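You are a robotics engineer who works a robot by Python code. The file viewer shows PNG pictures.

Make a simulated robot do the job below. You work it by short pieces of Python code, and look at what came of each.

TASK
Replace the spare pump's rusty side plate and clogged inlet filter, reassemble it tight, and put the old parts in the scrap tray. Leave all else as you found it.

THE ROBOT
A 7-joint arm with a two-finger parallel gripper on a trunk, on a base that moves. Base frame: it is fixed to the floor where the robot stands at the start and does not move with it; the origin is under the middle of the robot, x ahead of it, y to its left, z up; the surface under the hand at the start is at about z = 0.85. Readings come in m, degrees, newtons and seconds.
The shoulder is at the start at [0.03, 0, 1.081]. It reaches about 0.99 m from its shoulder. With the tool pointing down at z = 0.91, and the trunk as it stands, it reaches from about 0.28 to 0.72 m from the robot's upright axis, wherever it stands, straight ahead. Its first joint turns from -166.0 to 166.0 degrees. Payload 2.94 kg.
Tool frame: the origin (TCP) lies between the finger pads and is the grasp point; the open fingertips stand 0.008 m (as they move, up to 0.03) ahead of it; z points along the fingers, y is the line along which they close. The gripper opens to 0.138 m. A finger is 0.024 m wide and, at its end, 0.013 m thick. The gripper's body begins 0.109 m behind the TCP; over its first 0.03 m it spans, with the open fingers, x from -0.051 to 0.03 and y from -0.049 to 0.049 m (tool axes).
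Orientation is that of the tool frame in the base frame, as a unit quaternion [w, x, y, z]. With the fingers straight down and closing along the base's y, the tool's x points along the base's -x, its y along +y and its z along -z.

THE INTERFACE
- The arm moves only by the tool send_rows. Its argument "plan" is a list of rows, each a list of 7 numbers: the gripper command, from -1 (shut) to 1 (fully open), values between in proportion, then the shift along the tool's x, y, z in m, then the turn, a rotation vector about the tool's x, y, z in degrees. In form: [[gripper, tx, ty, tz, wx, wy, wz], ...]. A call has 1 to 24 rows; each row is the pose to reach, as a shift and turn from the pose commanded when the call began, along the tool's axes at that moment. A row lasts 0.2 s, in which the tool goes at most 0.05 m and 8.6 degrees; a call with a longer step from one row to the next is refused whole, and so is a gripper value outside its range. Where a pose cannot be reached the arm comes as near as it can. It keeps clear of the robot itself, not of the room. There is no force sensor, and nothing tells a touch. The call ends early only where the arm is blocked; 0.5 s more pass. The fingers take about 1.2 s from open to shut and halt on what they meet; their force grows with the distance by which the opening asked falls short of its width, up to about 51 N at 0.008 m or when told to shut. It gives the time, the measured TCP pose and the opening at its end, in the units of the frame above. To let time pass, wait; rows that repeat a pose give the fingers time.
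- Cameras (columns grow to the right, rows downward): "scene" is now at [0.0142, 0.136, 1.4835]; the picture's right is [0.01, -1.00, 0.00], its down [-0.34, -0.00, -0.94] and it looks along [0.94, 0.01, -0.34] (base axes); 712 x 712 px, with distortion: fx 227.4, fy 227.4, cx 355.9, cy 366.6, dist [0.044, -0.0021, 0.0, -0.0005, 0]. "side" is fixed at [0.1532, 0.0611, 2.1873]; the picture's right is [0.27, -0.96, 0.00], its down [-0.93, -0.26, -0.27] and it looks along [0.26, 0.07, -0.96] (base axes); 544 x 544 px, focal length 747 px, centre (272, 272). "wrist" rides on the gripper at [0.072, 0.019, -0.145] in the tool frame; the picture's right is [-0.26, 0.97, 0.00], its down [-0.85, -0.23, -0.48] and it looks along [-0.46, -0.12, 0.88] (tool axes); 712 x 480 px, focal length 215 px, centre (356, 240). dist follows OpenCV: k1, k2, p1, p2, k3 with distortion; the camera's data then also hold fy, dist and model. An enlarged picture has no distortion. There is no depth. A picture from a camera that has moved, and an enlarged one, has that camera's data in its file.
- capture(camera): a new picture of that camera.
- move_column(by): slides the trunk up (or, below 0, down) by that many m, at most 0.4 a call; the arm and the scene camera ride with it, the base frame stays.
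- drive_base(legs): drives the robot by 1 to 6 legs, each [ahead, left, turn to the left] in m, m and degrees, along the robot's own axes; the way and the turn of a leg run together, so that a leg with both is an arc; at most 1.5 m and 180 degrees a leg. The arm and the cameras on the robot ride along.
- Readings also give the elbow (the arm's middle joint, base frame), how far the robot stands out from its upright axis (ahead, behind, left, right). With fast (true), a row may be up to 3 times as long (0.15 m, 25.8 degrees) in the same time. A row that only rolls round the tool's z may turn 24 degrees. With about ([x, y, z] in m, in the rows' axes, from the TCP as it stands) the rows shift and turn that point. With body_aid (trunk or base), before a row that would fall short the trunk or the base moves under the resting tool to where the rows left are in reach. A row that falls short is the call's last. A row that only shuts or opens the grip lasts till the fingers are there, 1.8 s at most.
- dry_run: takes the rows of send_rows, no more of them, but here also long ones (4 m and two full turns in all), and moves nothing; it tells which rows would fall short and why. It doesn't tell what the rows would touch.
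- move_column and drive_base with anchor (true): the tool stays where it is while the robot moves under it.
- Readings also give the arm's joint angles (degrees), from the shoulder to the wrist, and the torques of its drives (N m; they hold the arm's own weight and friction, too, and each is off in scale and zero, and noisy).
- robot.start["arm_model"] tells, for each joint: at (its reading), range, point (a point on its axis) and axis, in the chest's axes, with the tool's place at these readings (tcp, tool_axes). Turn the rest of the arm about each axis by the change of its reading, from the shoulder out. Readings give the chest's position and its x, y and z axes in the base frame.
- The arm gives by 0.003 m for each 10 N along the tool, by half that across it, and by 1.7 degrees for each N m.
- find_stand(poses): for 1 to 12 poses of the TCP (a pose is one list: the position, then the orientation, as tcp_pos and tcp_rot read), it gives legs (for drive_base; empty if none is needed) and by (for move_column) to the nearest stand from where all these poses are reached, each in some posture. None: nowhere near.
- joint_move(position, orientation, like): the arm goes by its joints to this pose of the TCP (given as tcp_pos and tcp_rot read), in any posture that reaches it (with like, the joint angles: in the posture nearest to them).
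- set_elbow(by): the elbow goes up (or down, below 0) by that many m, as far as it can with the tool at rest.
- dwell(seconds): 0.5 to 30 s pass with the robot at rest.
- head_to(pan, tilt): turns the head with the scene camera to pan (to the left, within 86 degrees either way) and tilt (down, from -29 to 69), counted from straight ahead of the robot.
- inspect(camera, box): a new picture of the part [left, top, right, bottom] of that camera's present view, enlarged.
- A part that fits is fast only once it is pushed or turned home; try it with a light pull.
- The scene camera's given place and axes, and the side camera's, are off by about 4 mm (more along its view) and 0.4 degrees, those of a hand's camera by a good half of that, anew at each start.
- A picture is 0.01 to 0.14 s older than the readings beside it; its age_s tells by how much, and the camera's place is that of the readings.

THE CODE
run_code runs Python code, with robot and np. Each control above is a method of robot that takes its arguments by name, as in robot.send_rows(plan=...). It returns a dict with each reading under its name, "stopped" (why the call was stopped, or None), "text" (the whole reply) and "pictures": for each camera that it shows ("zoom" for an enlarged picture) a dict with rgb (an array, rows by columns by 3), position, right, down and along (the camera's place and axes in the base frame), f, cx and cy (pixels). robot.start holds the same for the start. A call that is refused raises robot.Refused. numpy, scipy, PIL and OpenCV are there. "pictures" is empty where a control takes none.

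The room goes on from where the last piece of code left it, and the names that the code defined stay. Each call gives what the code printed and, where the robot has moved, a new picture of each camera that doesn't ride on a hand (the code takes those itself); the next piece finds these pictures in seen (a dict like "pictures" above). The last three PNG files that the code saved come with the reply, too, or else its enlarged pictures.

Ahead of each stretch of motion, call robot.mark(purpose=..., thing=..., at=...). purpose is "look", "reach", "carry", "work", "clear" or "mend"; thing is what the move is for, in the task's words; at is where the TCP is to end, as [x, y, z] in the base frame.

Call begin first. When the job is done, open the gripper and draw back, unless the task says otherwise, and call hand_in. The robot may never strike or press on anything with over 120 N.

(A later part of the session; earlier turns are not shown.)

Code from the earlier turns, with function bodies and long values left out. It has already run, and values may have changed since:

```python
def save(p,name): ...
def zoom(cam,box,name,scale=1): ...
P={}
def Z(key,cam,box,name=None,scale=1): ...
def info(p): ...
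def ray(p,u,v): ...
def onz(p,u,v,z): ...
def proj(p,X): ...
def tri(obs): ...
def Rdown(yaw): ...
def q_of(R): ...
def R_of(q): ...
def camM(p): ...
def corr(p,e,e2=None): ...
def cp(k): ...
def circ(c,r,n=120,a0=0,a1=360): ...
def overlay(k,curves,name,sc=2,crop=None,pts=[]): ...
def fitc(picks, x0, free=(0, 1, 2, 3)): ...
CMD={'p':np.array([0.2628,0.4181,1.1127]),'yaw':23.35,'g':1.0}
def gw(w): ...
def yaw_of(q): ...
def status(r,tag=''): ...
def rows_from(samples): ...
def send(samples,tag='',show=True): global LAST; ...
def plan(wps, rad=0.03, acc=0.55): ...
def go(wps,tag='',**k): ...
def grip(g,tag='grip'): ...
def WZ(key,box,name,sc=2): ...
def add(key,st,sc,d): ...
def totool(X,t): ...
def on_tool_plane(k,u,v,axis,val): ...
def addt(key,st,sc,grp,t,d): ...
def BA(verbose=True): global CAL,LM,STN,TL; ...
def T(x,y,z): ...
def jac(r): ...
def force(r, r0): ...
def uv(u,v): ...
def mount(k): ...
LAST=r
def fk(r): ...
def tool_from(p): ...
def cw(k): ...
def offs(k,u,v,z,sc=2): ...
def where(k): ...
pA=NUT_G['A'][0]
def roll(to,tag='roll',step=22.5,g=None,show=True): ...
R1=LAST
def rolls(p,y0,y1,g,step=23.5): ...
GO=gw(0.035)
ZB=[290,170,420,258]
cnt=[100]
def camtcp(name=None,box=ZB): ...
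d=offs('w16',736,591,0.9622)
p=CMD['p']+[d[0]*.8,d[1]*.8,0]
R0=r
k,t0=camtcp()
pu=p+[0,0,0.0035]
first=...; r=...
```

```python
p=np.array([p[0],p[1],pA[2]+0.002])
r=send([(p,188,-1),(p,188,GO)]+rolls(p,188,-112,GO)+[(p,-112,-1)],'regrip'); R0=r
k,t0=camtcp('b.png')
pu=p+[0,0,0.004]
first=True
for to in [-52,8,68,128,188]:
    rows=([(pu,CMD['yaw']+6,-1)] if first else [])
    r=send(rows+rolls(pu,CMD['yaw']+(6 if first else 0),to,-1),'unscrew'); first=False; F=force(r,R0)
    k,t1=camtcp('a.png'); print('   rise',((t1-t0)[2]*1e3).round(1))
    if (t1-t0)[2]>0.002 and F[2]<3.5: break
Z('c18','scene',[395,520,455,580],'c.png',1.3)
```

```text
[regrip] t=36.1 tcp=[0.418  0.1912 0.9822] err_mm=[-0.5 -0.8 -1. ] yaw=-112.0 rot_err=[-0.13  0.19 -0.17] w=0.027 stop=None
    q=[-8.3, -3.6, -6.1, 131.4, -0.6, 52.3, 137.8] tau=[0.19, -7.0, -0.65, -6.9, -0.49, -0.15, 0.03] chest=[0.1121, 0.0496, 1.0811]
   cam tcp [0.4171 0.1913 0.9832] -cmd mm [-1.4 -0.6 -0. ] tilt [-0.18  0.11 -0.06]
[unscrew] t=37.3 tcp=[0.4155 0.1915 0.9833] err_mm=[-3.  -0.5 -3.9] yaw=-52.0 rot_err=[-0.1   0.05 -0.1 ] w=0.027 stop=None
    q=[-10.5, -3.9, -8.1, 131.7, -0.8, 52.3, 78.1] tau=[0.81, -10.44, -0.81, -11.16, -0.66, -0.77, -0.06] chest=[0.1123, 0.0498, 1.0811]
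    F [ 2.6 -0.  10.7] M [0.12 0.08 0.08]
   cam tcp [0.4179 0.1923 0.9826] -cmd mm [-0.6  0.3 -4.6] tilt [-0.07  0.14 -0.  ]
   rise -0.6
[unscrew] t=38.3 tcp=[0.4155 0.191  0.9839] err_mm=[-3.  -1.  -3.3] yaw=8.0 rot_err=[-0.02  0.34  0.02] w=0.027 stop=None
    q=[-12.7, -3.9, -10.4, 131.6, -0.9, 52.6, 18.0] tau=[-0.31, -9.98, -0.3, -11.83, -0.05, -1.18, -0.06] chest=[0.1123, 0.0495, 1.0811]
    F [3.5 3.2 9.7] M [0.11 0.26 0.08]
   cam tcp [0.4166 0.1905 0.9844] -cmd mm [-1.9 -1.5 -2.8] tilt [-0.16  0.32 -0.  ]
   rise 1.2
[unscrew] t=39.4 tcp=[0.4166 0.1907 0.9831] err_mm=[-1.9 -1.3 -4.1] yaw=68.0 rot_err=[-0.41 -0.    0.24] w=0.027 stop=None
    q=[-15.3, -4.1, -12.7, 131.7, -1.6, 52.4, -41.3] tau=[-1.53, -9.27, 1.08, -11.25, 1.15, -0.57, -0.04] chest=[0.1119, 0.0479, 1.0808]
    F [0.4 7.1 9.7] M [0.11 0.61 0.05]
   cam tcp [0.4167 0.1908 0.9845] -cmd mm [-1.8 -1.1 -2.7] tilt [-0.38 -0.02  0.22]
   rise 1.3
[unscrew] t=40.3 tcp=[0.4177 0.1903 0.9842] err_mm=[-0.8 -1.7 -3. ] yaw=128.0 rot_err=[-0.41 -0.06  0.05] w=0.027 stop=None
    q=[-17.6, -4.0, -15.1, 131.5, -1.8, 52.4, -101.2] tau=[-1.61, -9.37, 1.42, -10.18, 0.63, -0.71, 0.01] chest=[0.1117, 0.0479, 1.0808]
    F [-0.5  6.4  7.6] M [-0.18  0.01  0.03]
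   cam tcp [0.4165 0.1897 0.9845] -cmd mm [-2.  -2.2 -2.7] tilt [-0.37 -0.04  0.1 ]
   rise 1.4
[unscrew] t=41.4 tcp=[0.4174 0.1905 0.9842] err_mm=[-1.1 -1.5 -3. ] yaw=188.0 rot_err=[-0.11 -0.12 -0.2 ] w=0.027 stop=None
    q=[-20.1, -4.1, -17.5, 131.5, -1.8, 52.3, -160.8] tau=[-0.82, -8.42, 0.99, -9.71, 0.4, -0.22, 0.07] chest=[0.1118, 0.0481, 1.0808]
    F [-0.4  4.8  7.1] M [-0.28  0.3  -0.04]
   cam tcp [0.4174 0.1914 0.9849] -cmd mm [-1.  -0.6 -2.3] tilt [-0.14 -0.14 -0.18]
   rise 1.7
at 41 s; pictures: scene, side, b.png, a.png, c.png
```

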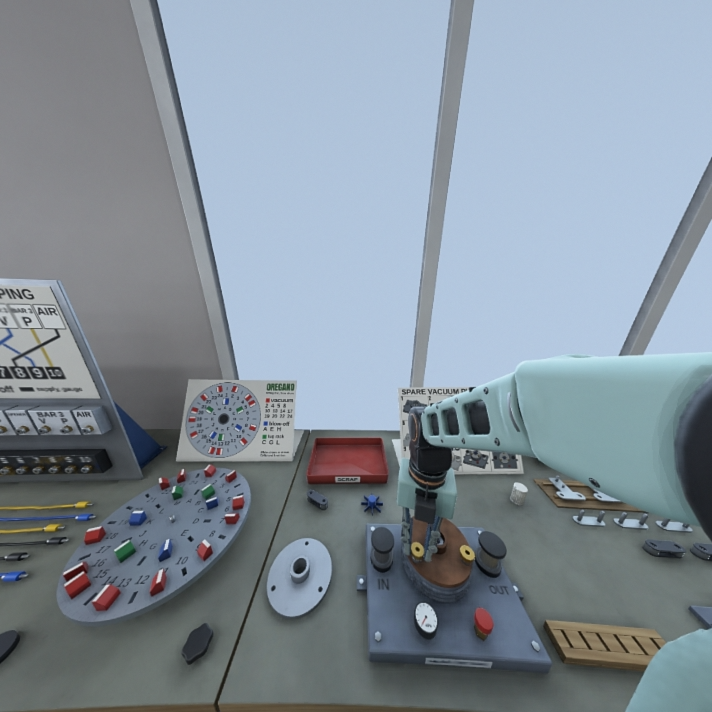

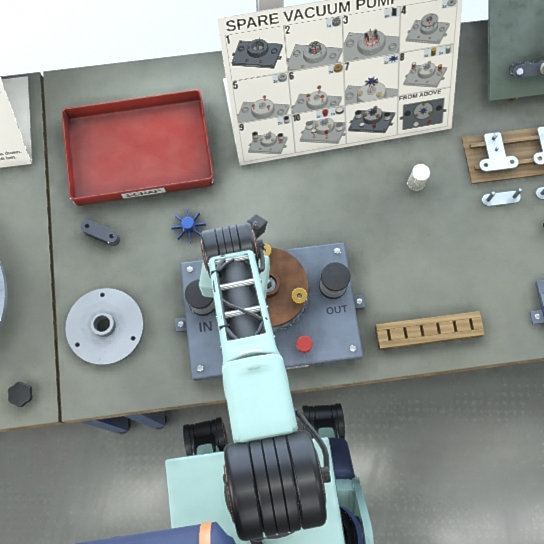

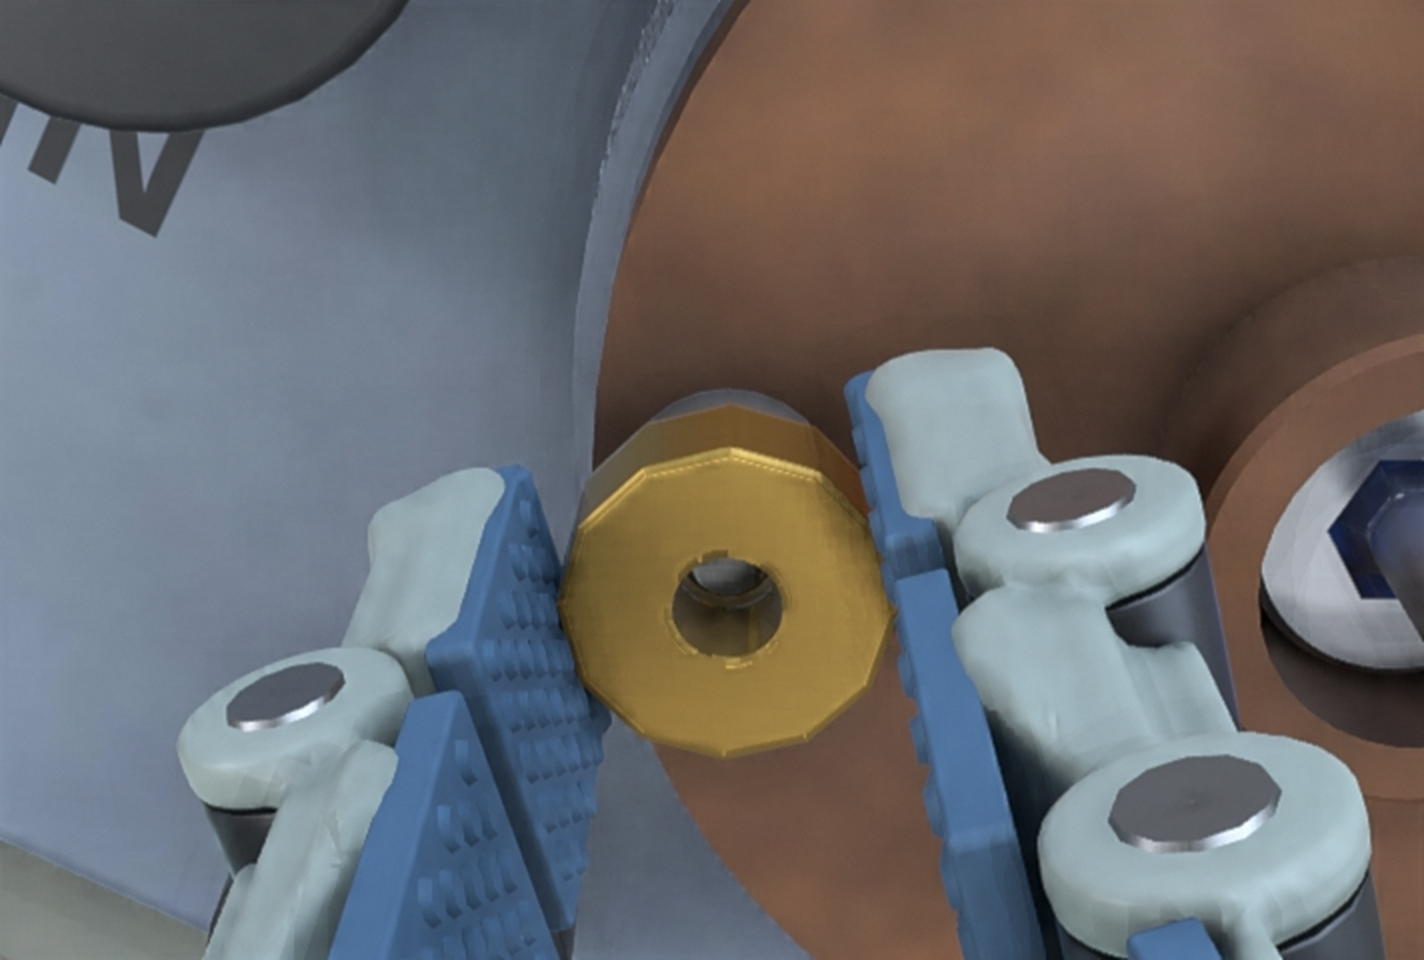

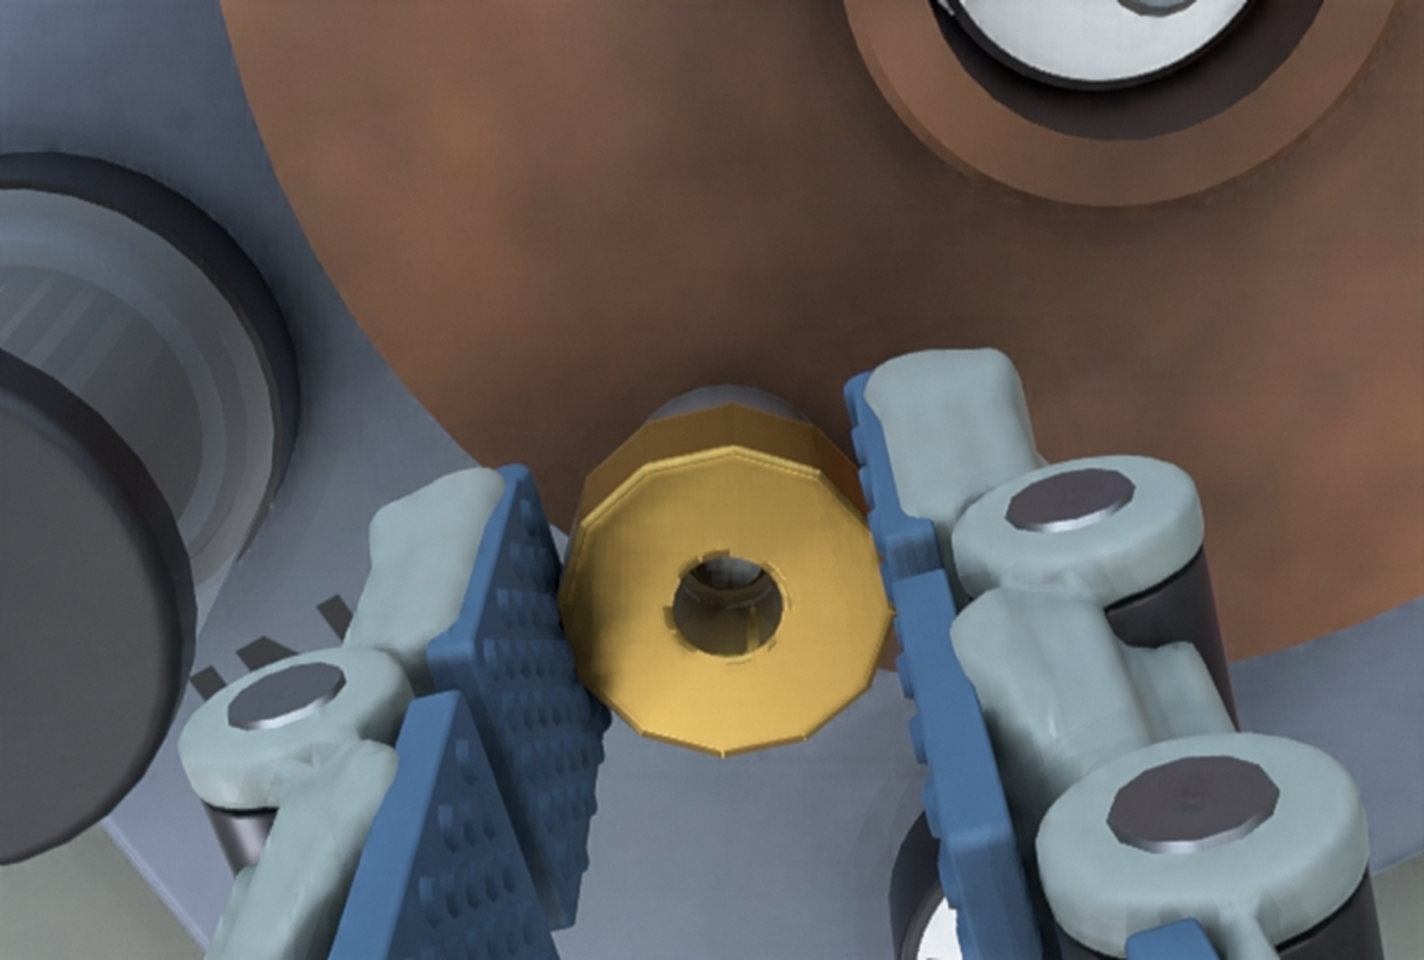

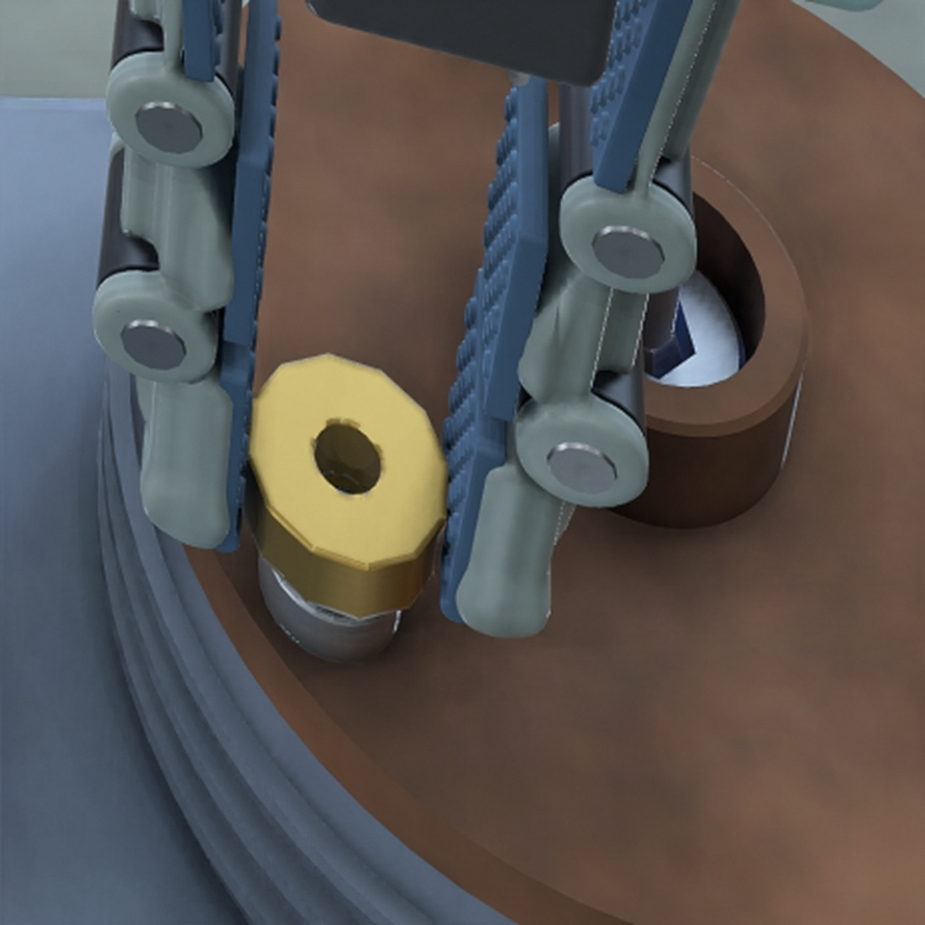

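```python
p=np.array([0.4180,0.1915,pA[2]+0.003])
r=send([(p,188,-1),(p,188,GO)]+rolls(p,188,-112,GO)+[(p,-112,-1)],'regrip'); R0=r
k,t0=camtcp()
pu=p+[0,0,0.004]
first=True
for to in [-22,83,188]:
    rows=([(pu,CMD['yaw']+6,-1)] if first else [])
    r=send(rows+rolls(pu,CMD['yaw']+(6 if first else 0),to,-1),'unscrew'); first=False; F=force(r,R0)
    k,t1=camtcp('a.png'); print('   rise',((t1-t0)[2]*1e3).round(1))
    if (t1-t0)[2]>0.002 and F[2]<3.5: break
Z('c19','scene',[395,520,455,580],'c.png',1.3)
```

```text
[regrip] t=45.7 tcp=[0.4171 0.1924 0.9843] err_mm=[-0.9  0.9  0.1] yaw=-112.0 rot_err=[-0.06  0.09 -0.33] w=0.027 stop=None
    q=[-3.1, -3.8, -1.2, 131.5, -0.1, 52.5, 137.5] tau=[-0.21, -6.55, 0.03, -6.45, 0.06, 0.11, 0.02] chest=[0.1115, 0.0481, 1.0809]
   cam tcp [0.4188 0.1905 0.9844] -cmd mm [ 0.8 -1.   0.2] tilt [-0.11  0.09 -0.32]
[unscrew] t=47.2 tcp=[0.4169 0.1924 0.9846] err_mm=[-1.1  0.9 -3.6] yaw=-22.0 rot_err=[-0.13 -0.09 -0.01] w=0.027 stop=None
    q=[-6.9, -4.1, -4.8, 131.7, -0.7, 52.4, 47.7] tau=[-0.59, -10.1, -0.2, -10.77, -0.01, -0.27, 0.0] chest=[0.1118, 0.0484, 1.0808]
    F [ 1.7  0.6 11.8] M [-0.05  0.09  0.02]
   cam tcp [0.4185 0.1918 0.986 ] -cmd mm [ 0.5  0.3 -2.2] tilt [-0.11 -0.06  0.04]
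   rise 1.6
[unscrew] t=48.7 tcp=[0.4172 0.1911 0.9856] err_mm=[-0.8 -0.4 -2.6] yaw=83.0 rot_err=[-0.16  0.01 -0.13] w=0.027 stop=None
    q=[-11.6, -4.2, -9.3, 131.6, -1.0, 52.5, -56.7] tau=[-0.13, -9.8, 0.14, -11.67, 0.1, -0.61, -0.03] chest=[0.1118, 0.0483, 1.0808]
    F [ 3.5  1.7 11.8] M [-0.07  0.3   0.04]
   cam tcp [0.4164 0.1906 0.9854] -cmd mm [-1.6 -0.9 -2.8] tilt [-0.21  0.05 -0.06]
   rise 1.0
[unscrew] t=50.2 tcp=[0.4172 0.1911 0.9859] err_mm=[-0.8 -0.4 -2.3] yaw=188.0 rot_err=[-0.   -0.    0.15] w=0.027 stop=None
    q=[-16.4, -4.3, -14.1, 131.6, -1.3, 52.5, -161.7] tau=[-0.26, -9.41, -0.25, -9.87, 0.1, -0.47, -0.03] chest=[0.1117, 0.0483, 1.0808]
    F [1.9 0.4 8.5] M [0.19 0.03 0.04]
   cam tcp [0.4178 0.19   0.9847] -cmd mm [-0.2 -1.5 -3.5] tilt [-0.05 -0.08  0.1 ]
   rise 0.3
at 50 s; pictures: scene, side, a.png, c.png
```

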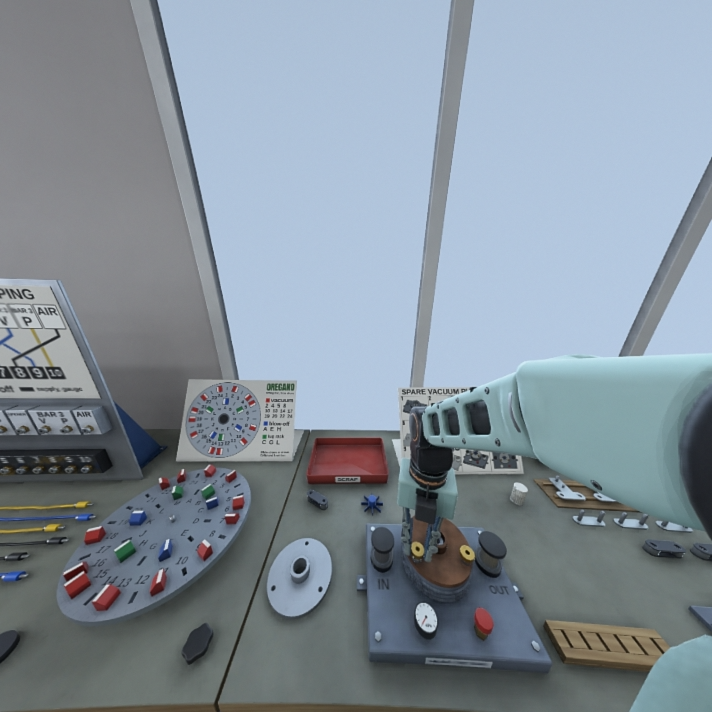

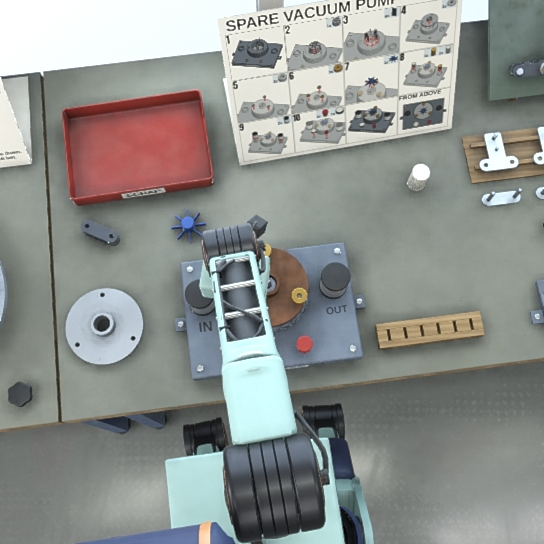

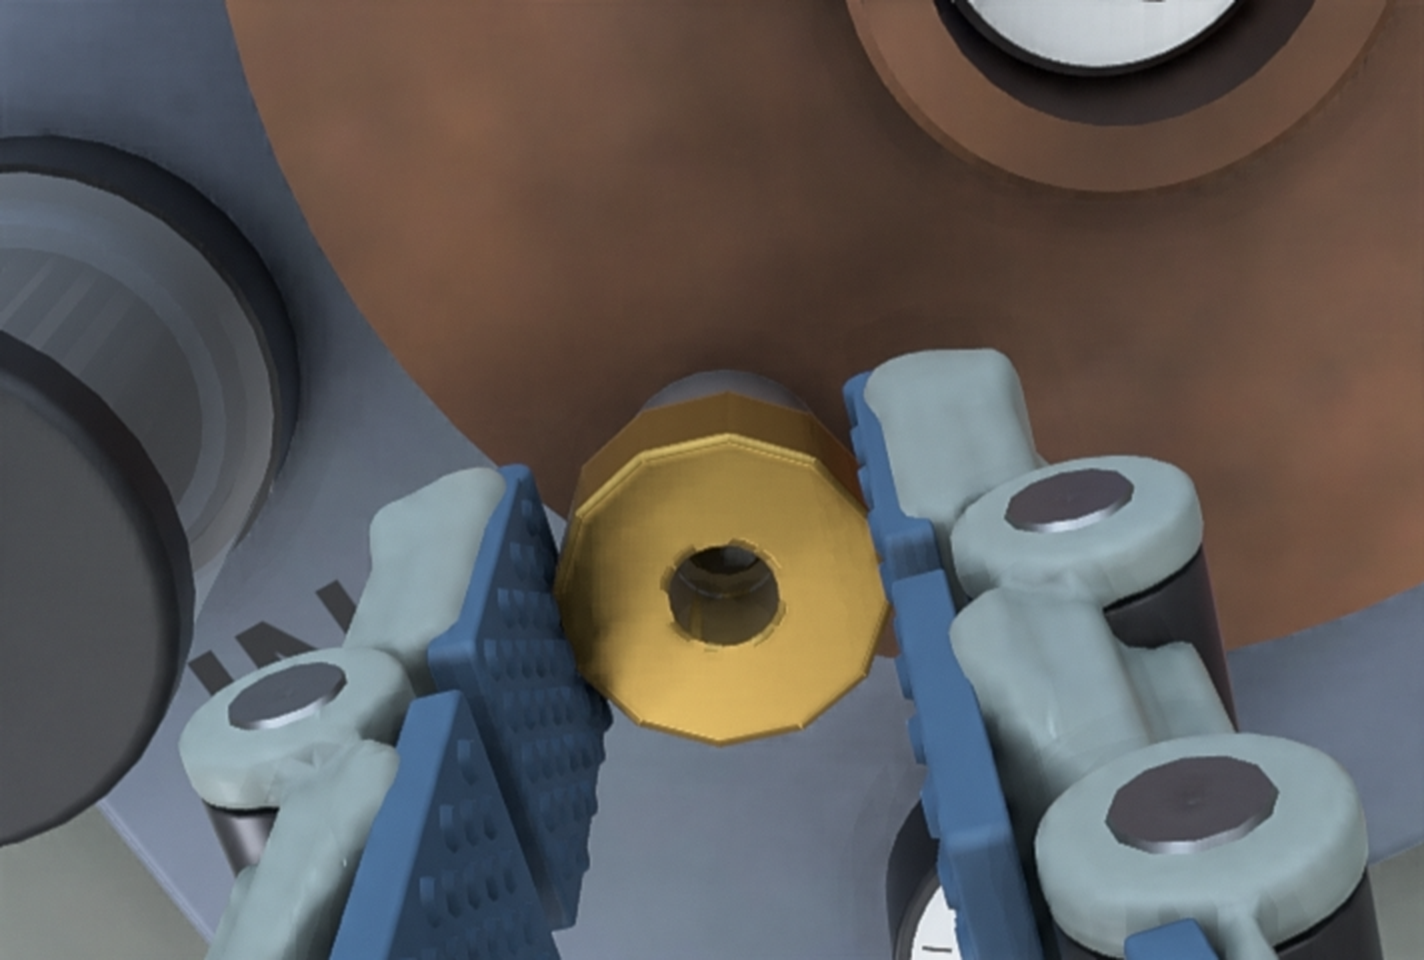

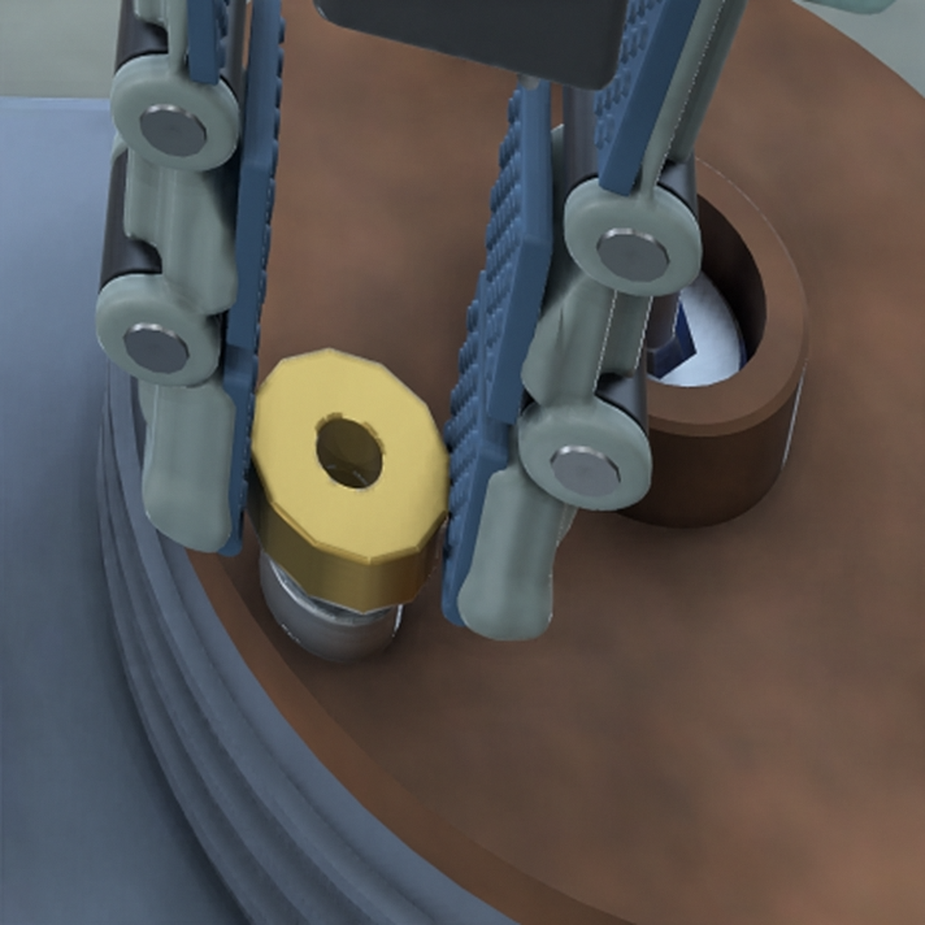

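```python
p=np.array([0.4178,0.1915,pA[2]+0.004])
r=send([(p,188,-1),(p,188,GO)]+rolls(p,188,-112,GO)+[(p,-112,-1)],'regrip'); R0=r
k,t0=camtcp()
pu=p+[0,0,0.004]
first=True
for to in [-22,83,188]:
    rows=([(pu,CMD['yaw']+6,-1)] if first else [])
    r=send(rows+rolls(pu,CMD['yaw']+(6 if first else 0),to,-1),'unscrew'); first=False; F=force(r,R0)
    k,t1=camtcp('a.png'); print('   rise',((t1-t0)[2]*1e3).round(1))
    if (t1-t0)[2]>0.002 and F[2]<3.5: break
Z('c20','scene',[395,520,455,580],'c.png',1.3)
```

```text
[regrip] t=54.4 tcp=[0.4171 0.1915 0.9844] err_mm=[-0.7  0.  -0.8] yaw=-112.0 rot_err=[-0.13  0.19 -0.27] w=0.0257 stop=None
    q=[-0.4, -3.9, 1.5, 131.3, 0.1, 52.8, 137.3] tau=[-0.52, -6.57, 0.07, -6.42, 0.21, 0.17, 0.01] chest=[0.1116, 0.0481, 1.0808]
   cam tcp [0.4203 0.1911 0.9858] -cmd mm [ 2.5 -0.4  0.6] tilt [-0.16  0.1  -0.17]
[unscrew] t=55.8 tcp=[0.4166 0.1908 0.9855] err_mm=[-1.2 -0.7 -3.7] yaw=-22.0 rot_err=[-0.22  0.04 -0.01] w=0.0257 stop=None
    q=[-4.4, -4.2, -2.2, 131.5, -0.5, 52.7, 47.7] tau=[-0.65, -10.26, 0.02, -11.31, 0.16, -0.69, -0.03] chest=[0.1117, 0.0482, 1.0808]
    F [ 3.1  1.3 11.3] M [-0.01  0.04  0.04]
   cam tcp [0.418  0.1916 0.9869] -cmd mm [ 0.2  0.1 -2.3] tilt [-0.21 -0.04  0.08]
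   rise 1.1
[unscrew] t=57.5 tcp=[0.4184 0.1917 0.9874] err_mm=[ 0.6  0.2 -1.8] yaw=83.0 rot_err=[-0.15  0.17  0.03] w=0.0257 stop=None
    q=[-9.3, -4.1, -7.1, 131.4, -0.8, 52.9, -57.1] tau=[-1.22, -9.91, 1.01, -11.48, 0.56, -0.65, 0.02] chest=[0.1118, 0.048, 1.0808]
    F [ 2.4  3.8 11.3] M [-0.24  0.1  -0.  ]
   cam tcp [0.4173 0.1913 0.9865] -cmd mm [-0.5 -0.2 -2.7] tilt [-0.18  0.19  0.07]
   rise 0.6
[unscrew] t=58.8 tcp=[0.4171 0.1902 0.9872] err_mm=[-0.7 -1.3 -2. ] yaw=188.0 rot_err=[-0.22 -0.13  0.02] w=0.0257 stop=None
    q=[-14.2, -4.3, -11.8, 131.4, -1.3, 52.7, -161.5] tau=[-0.9, -9.16, 0.65, -9.35, 0.56, -0.45, -0.02] chest=[0.1117, 0.048, 1.0809]
    F [0.9 2.2 7. ] M [ 0.09 -0.09  0.03]
   cam tcp [0.4169 0.1913 0.9868] -cmd mm [-0.9 -0.2 -2.4] tilt [-0.21 -0.15 -0.04]
   rise 0.9
at 59 s; pictures: scene, side, a.png, c.png
```

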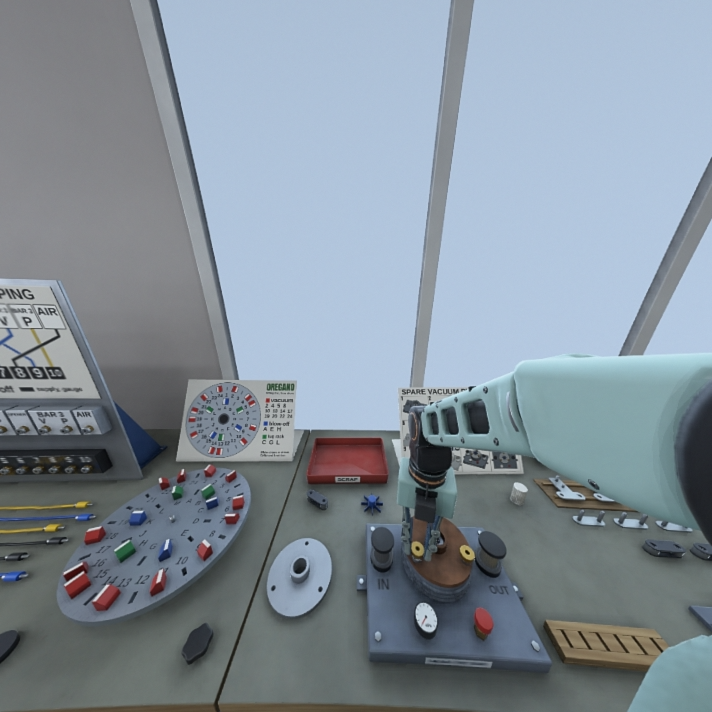

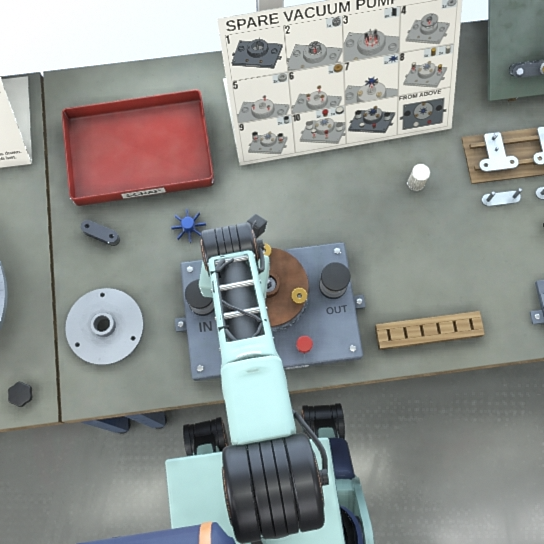

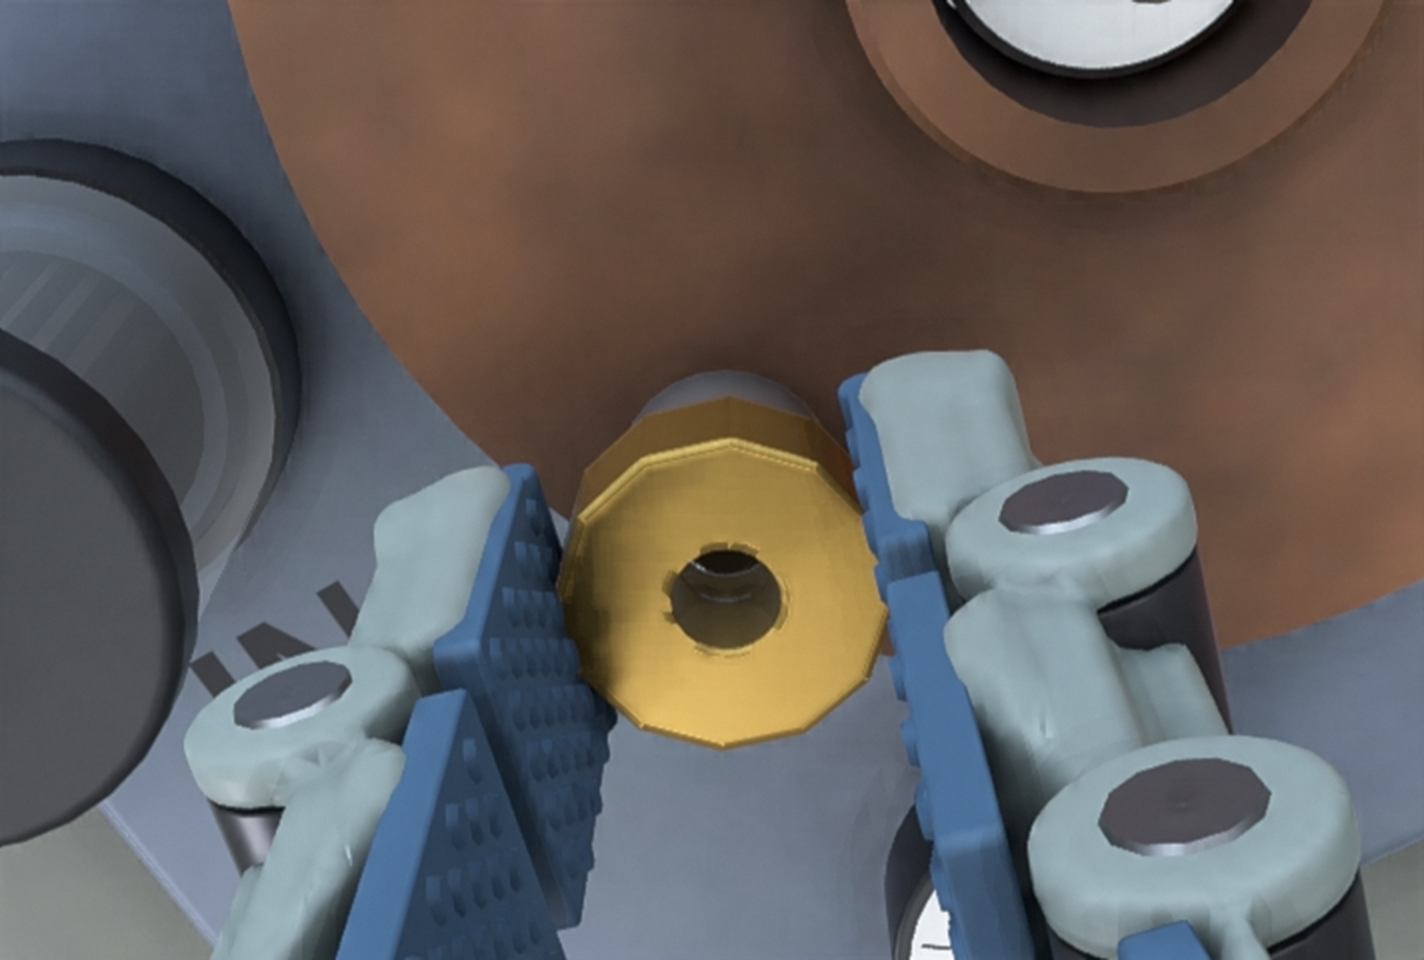

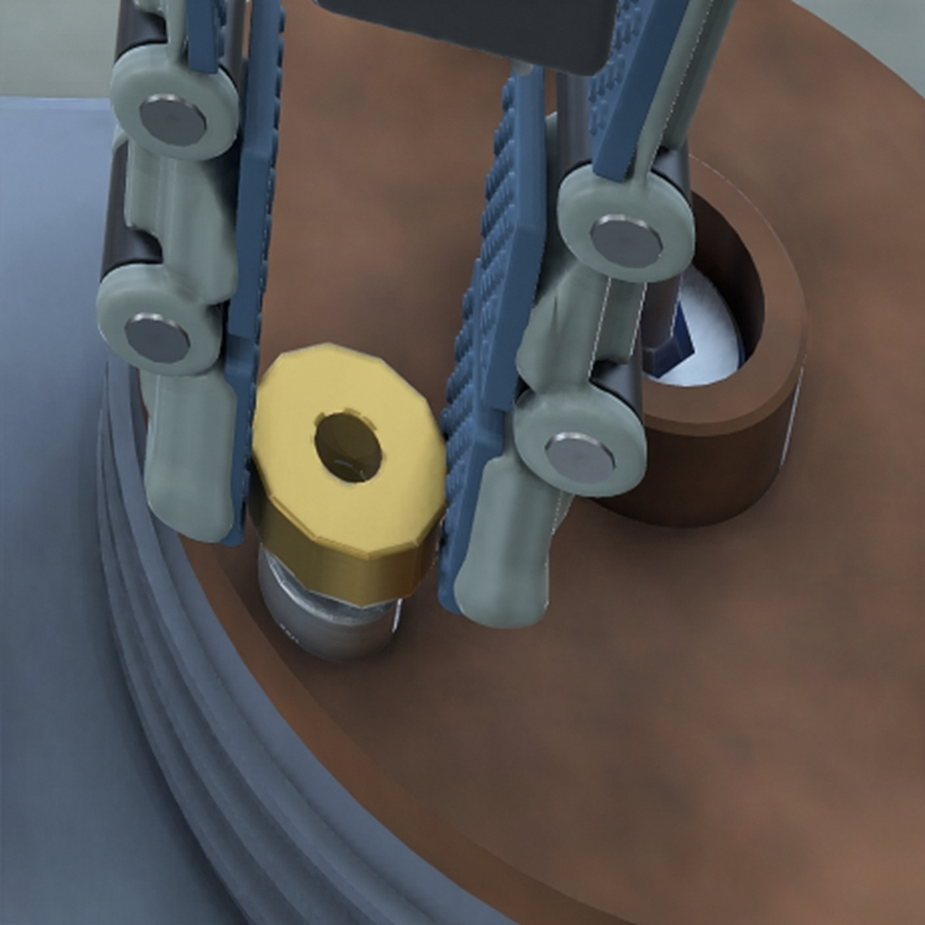

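```python
p=np.array([0.4178,0.1915,pA[2]+0.005])
r=send([(p,188,-1),(p,188,GO)]+rolls(p,188,-112,GO)+[(p,-112,-1)],'regrip'); R0=r
k,t0=camtcp('b.png')
pu=p+[0,0,0.004]
first=True
for to in [-52,8,68,128,188]:
    rows=([(pu,CMD['yaw']+6,-1)] if first else [])
    r=send(rows+rolls(pu,CMD['yaw']+(6 if first else 0),to,-1),'unscrew'); first=False; F=force(r,R0)
    k,t1=camtcp('a.png'); print('   rise',((t1-t0)[2]*1e3).round(1))
    if (t1-t0)[2]>0.002 and F[2]<3.5: break
Z('c21','scene',[395,520,455,580],'c.png',1.3)
```

```text
[regrip] t=63.1 tcp=[0.4166 0.1902 0.9871] err_mm=[-1.2 -1.3  0.9] yaw=-112.0 rot_err=[-0.25 -0.03 -0.02] w=0.0265 stop=None
    q=[1.7, -4.2, 3.5, 131.4, 0.1, 52.8, 137.0] tau=[-0.63, -6.83, 0.1, -6.57, 0.17, 0.04, -0.01] chest=[0.1115, 0.0481, 1.0808]
   cam tcp [0.4187 0.189  0.9884] -cmd mm [ 0.9 -2.5  2.2] tilt [-0.25  0.01  0.08]
[unscrew] t=64.4 tcp=[0.4173 0.1901 0.9901] err_mm=[-0.5 -1.4 -0.1] yaw=-52.0 rot_err=[-0.21  0.1  -0.1 ] w=0.0265 stop=None
    q=[-1.2, -4.5, 0.7, 131.0, -0.1, 53.6, 77.3] tau=[-0.41, -6.38, -0.2, -7.13, -0.04, 0.06, 0.02] chest=[0.1109, 0.0494, 1.0812]
    F [ 1.4 -0.3  0.4] M [-0.16  0.25 -0.03]
   cam tcp [0.4179 0.1894 0.9909] -cmd mm [ 0.1 -2.1  0.7] tilt [-0.11  0.06 -0.19]
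   rise 2.5
at 64 s; pictures: scene, side, b.png, a.png, c.png
```

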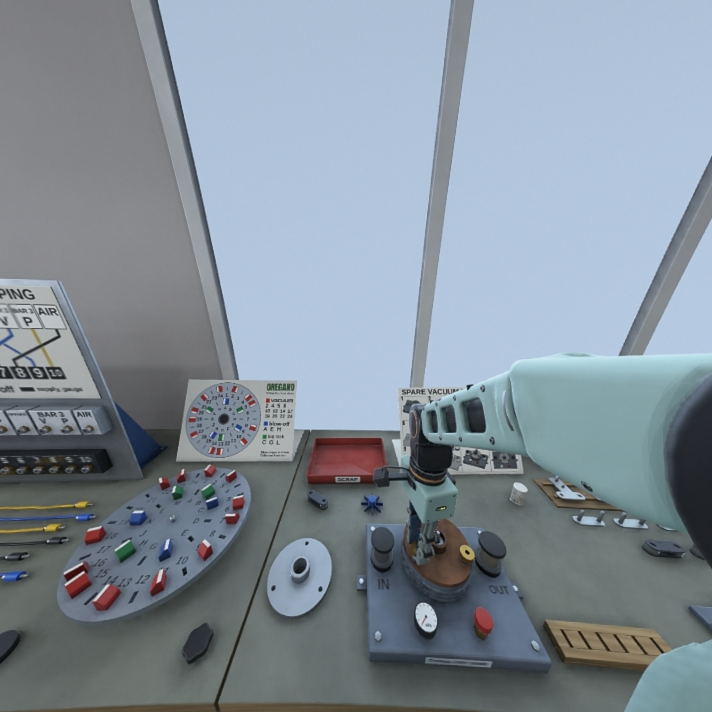

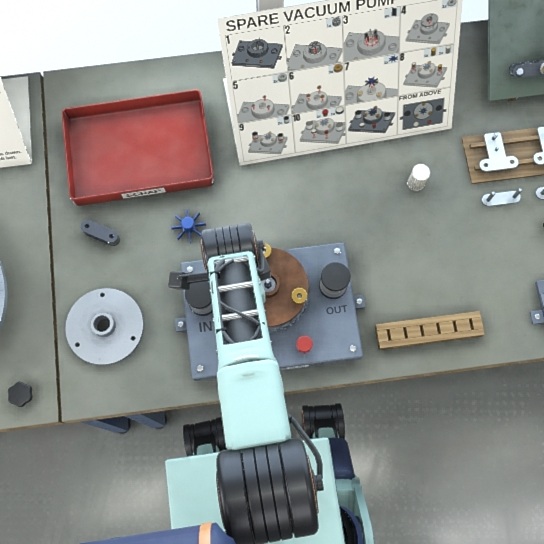

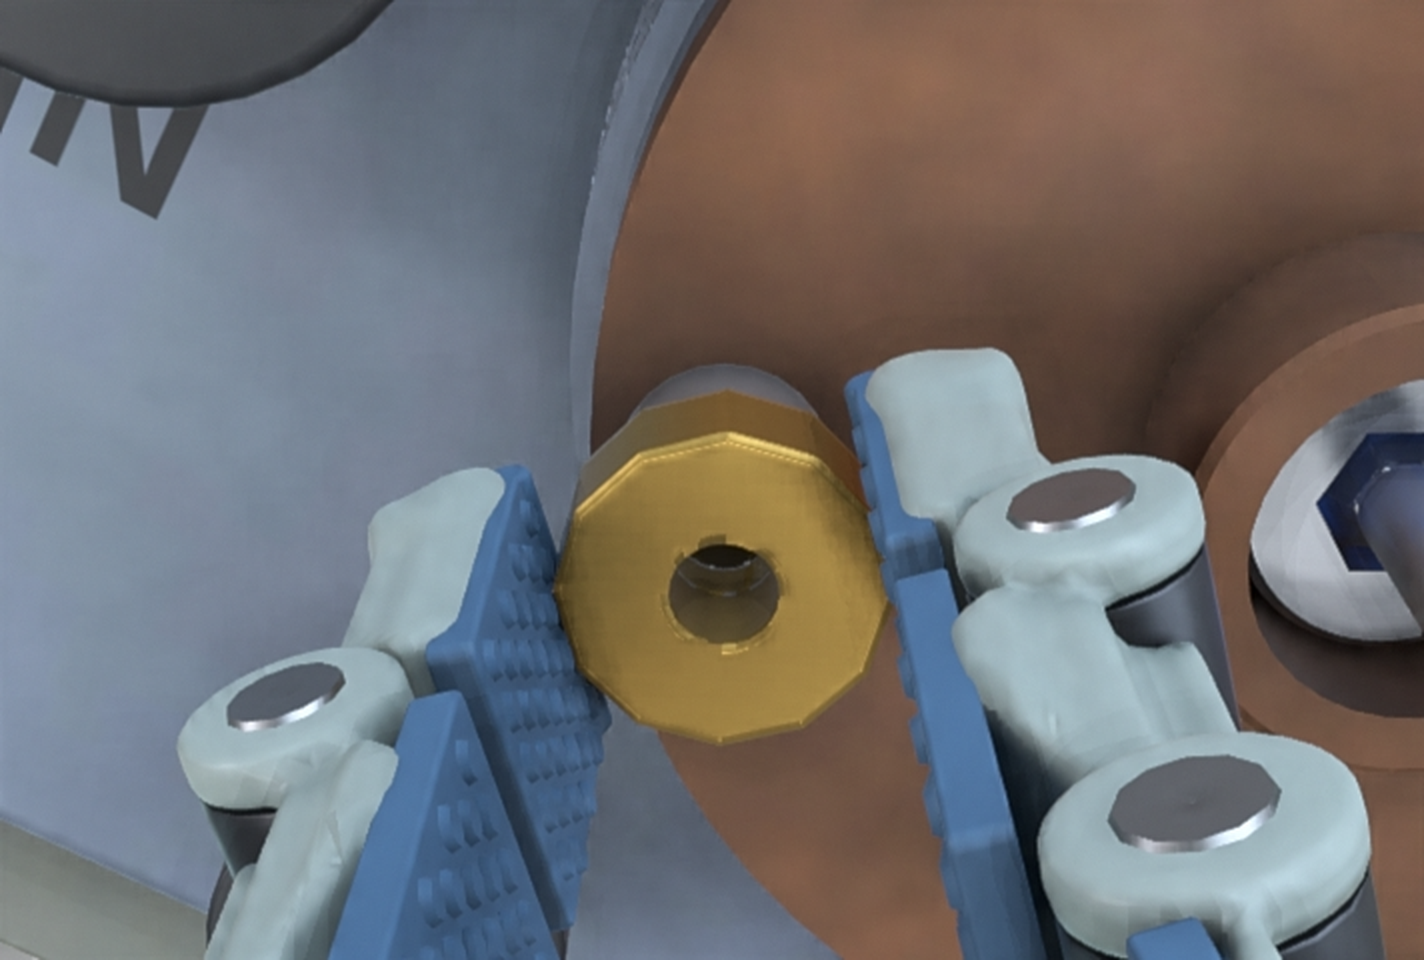

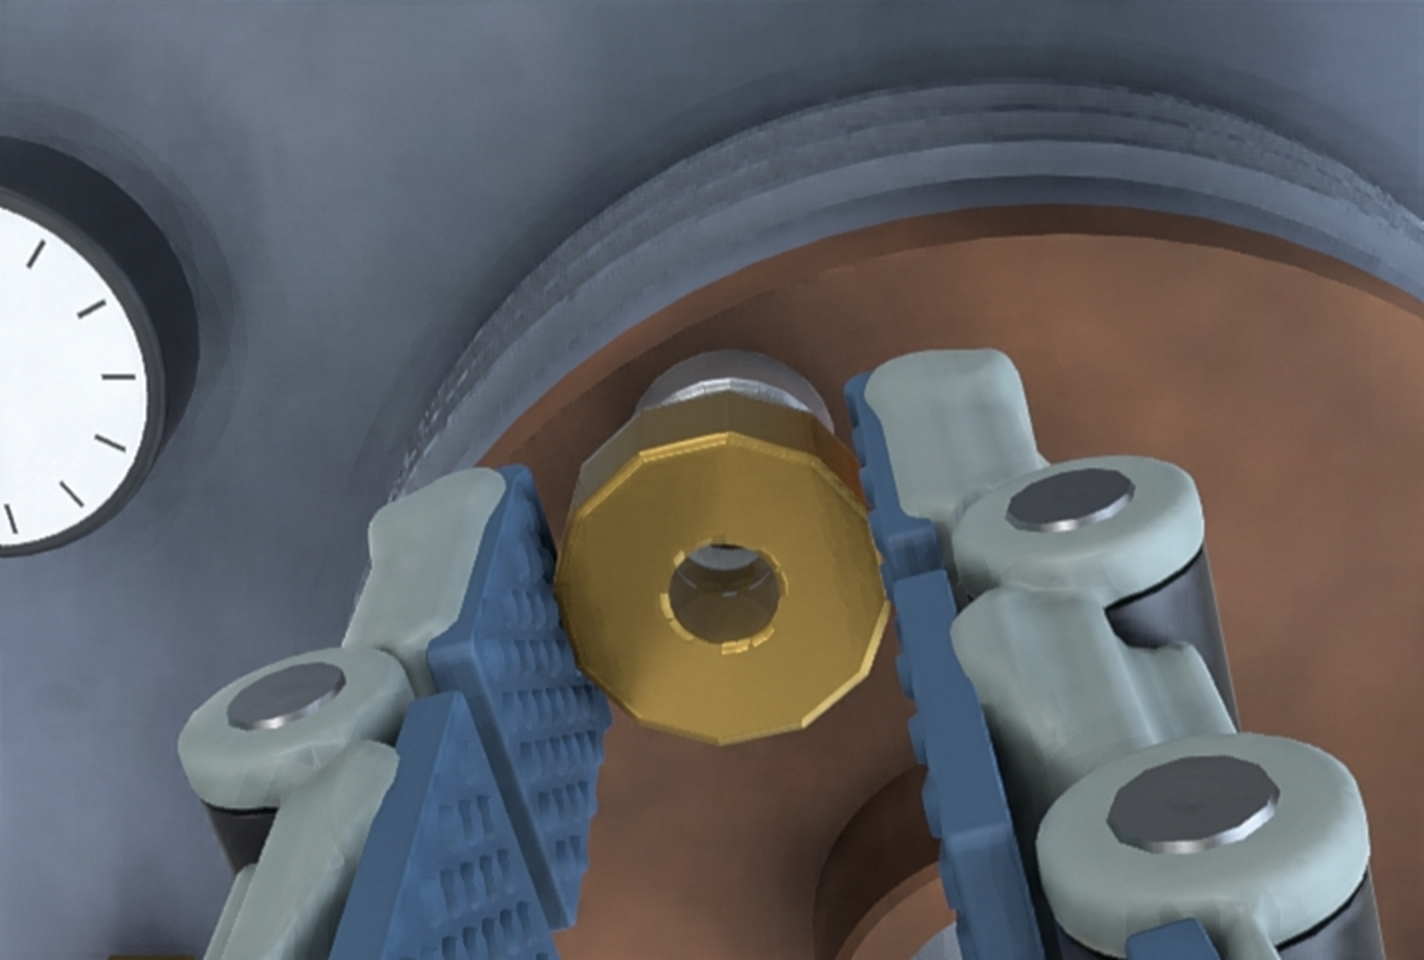

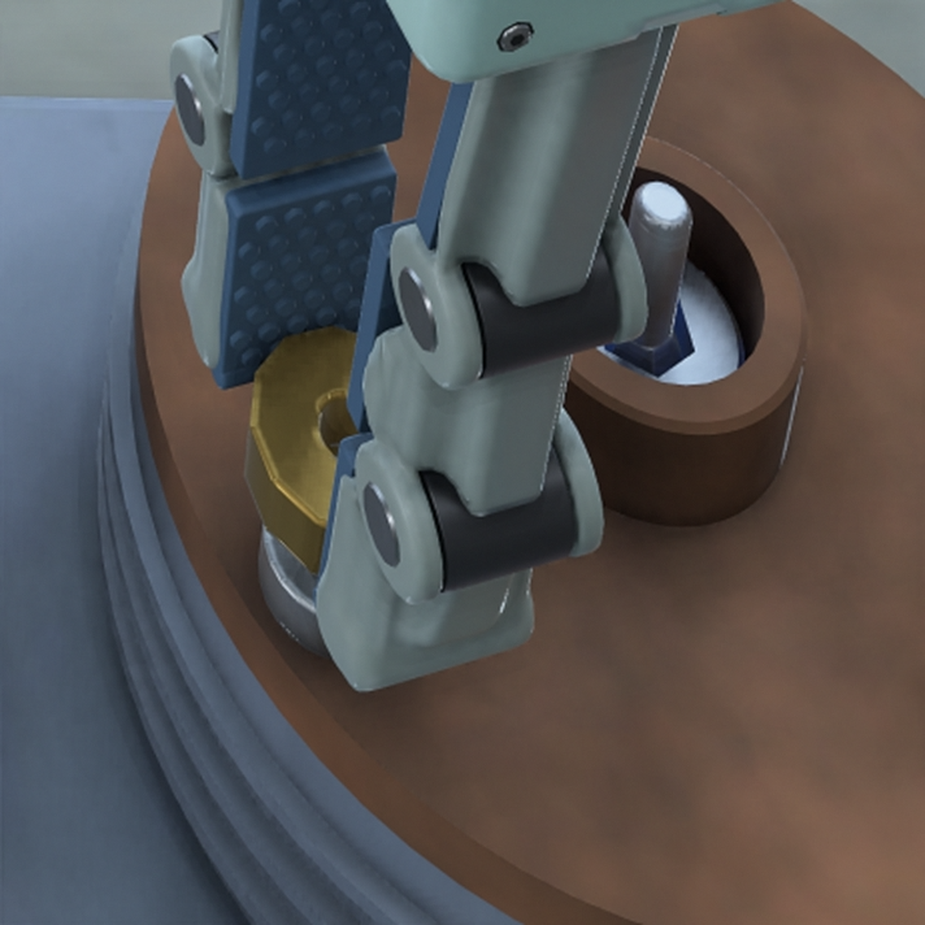

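```python
SPOT={'nA':uv(0.675,0.02),'nC':uv(0.675,-0.04),'nB':uv(0.675,-0.10),'sA':uv(0.615,0.02),'sC':uv(0.615,-0.04),'sB':uv(0.615,-0.10)}
PARK={}
def carry(xy,z,yaw=None,top=1.03,tag='down',vup=0.1,slow=0.012,g=None,r2=0.06):
    p0=CMD['p'].copy(); y0=CMD['yaw']; yaw=y0 if yaw is None else yaw; g=CMD['g'] if g is None else g
    return go([dict(p=[p0[0],p0[1],min(p0[2]+0.012,top-0.01)],v=vup,r=0.003),dict(p=[p0[0],p0[1],top+0.008],r=0.025,v=0.2),dict(p=[*xy,top],yaw=yaw,g=g,r=r2),dict(p=[*xy,z+slow],r=0.005),dict(p=[*xy,z],v=0.04)],tag)
robot.mark(purpose='carry',thing='thumb nut',at=[*SPOT['nA'],0.882])
r=carry(SPOT['nA'],0.8820)
k,_=camtcp('a.png'); PARK['nA']=(CMD['p'].copy(),CMD['yaw'],k)
Z('s22','side',[180,170,340,330],'b.png',2)
```

```text
[down] t=66.9 tcp=[0.614  0.2799 0.8854] err_mm=[-0.2 -0.9  3.4] yaw=-52.0 rot_err=[ 0.   -0.26 -0.1 ] w=0.0265 stop=None
    q=[-4.7, 34.9, -4.2, 95.5, 3.0, 49.6, 74.7] tau=[-0.33, -13.58, -0.41, -4.77, 0.13, -0.35, -0.03] chest=[0.1114, 0.0494, 1.082]
   cam tcp [0.6147 0.28   0.8859] -cmd mm [ 0.5 -0.7  3.9] tilt [-0.03 -0.27 -0.13]
at 67 s; pictures: scene, side, a.png, b.png
```

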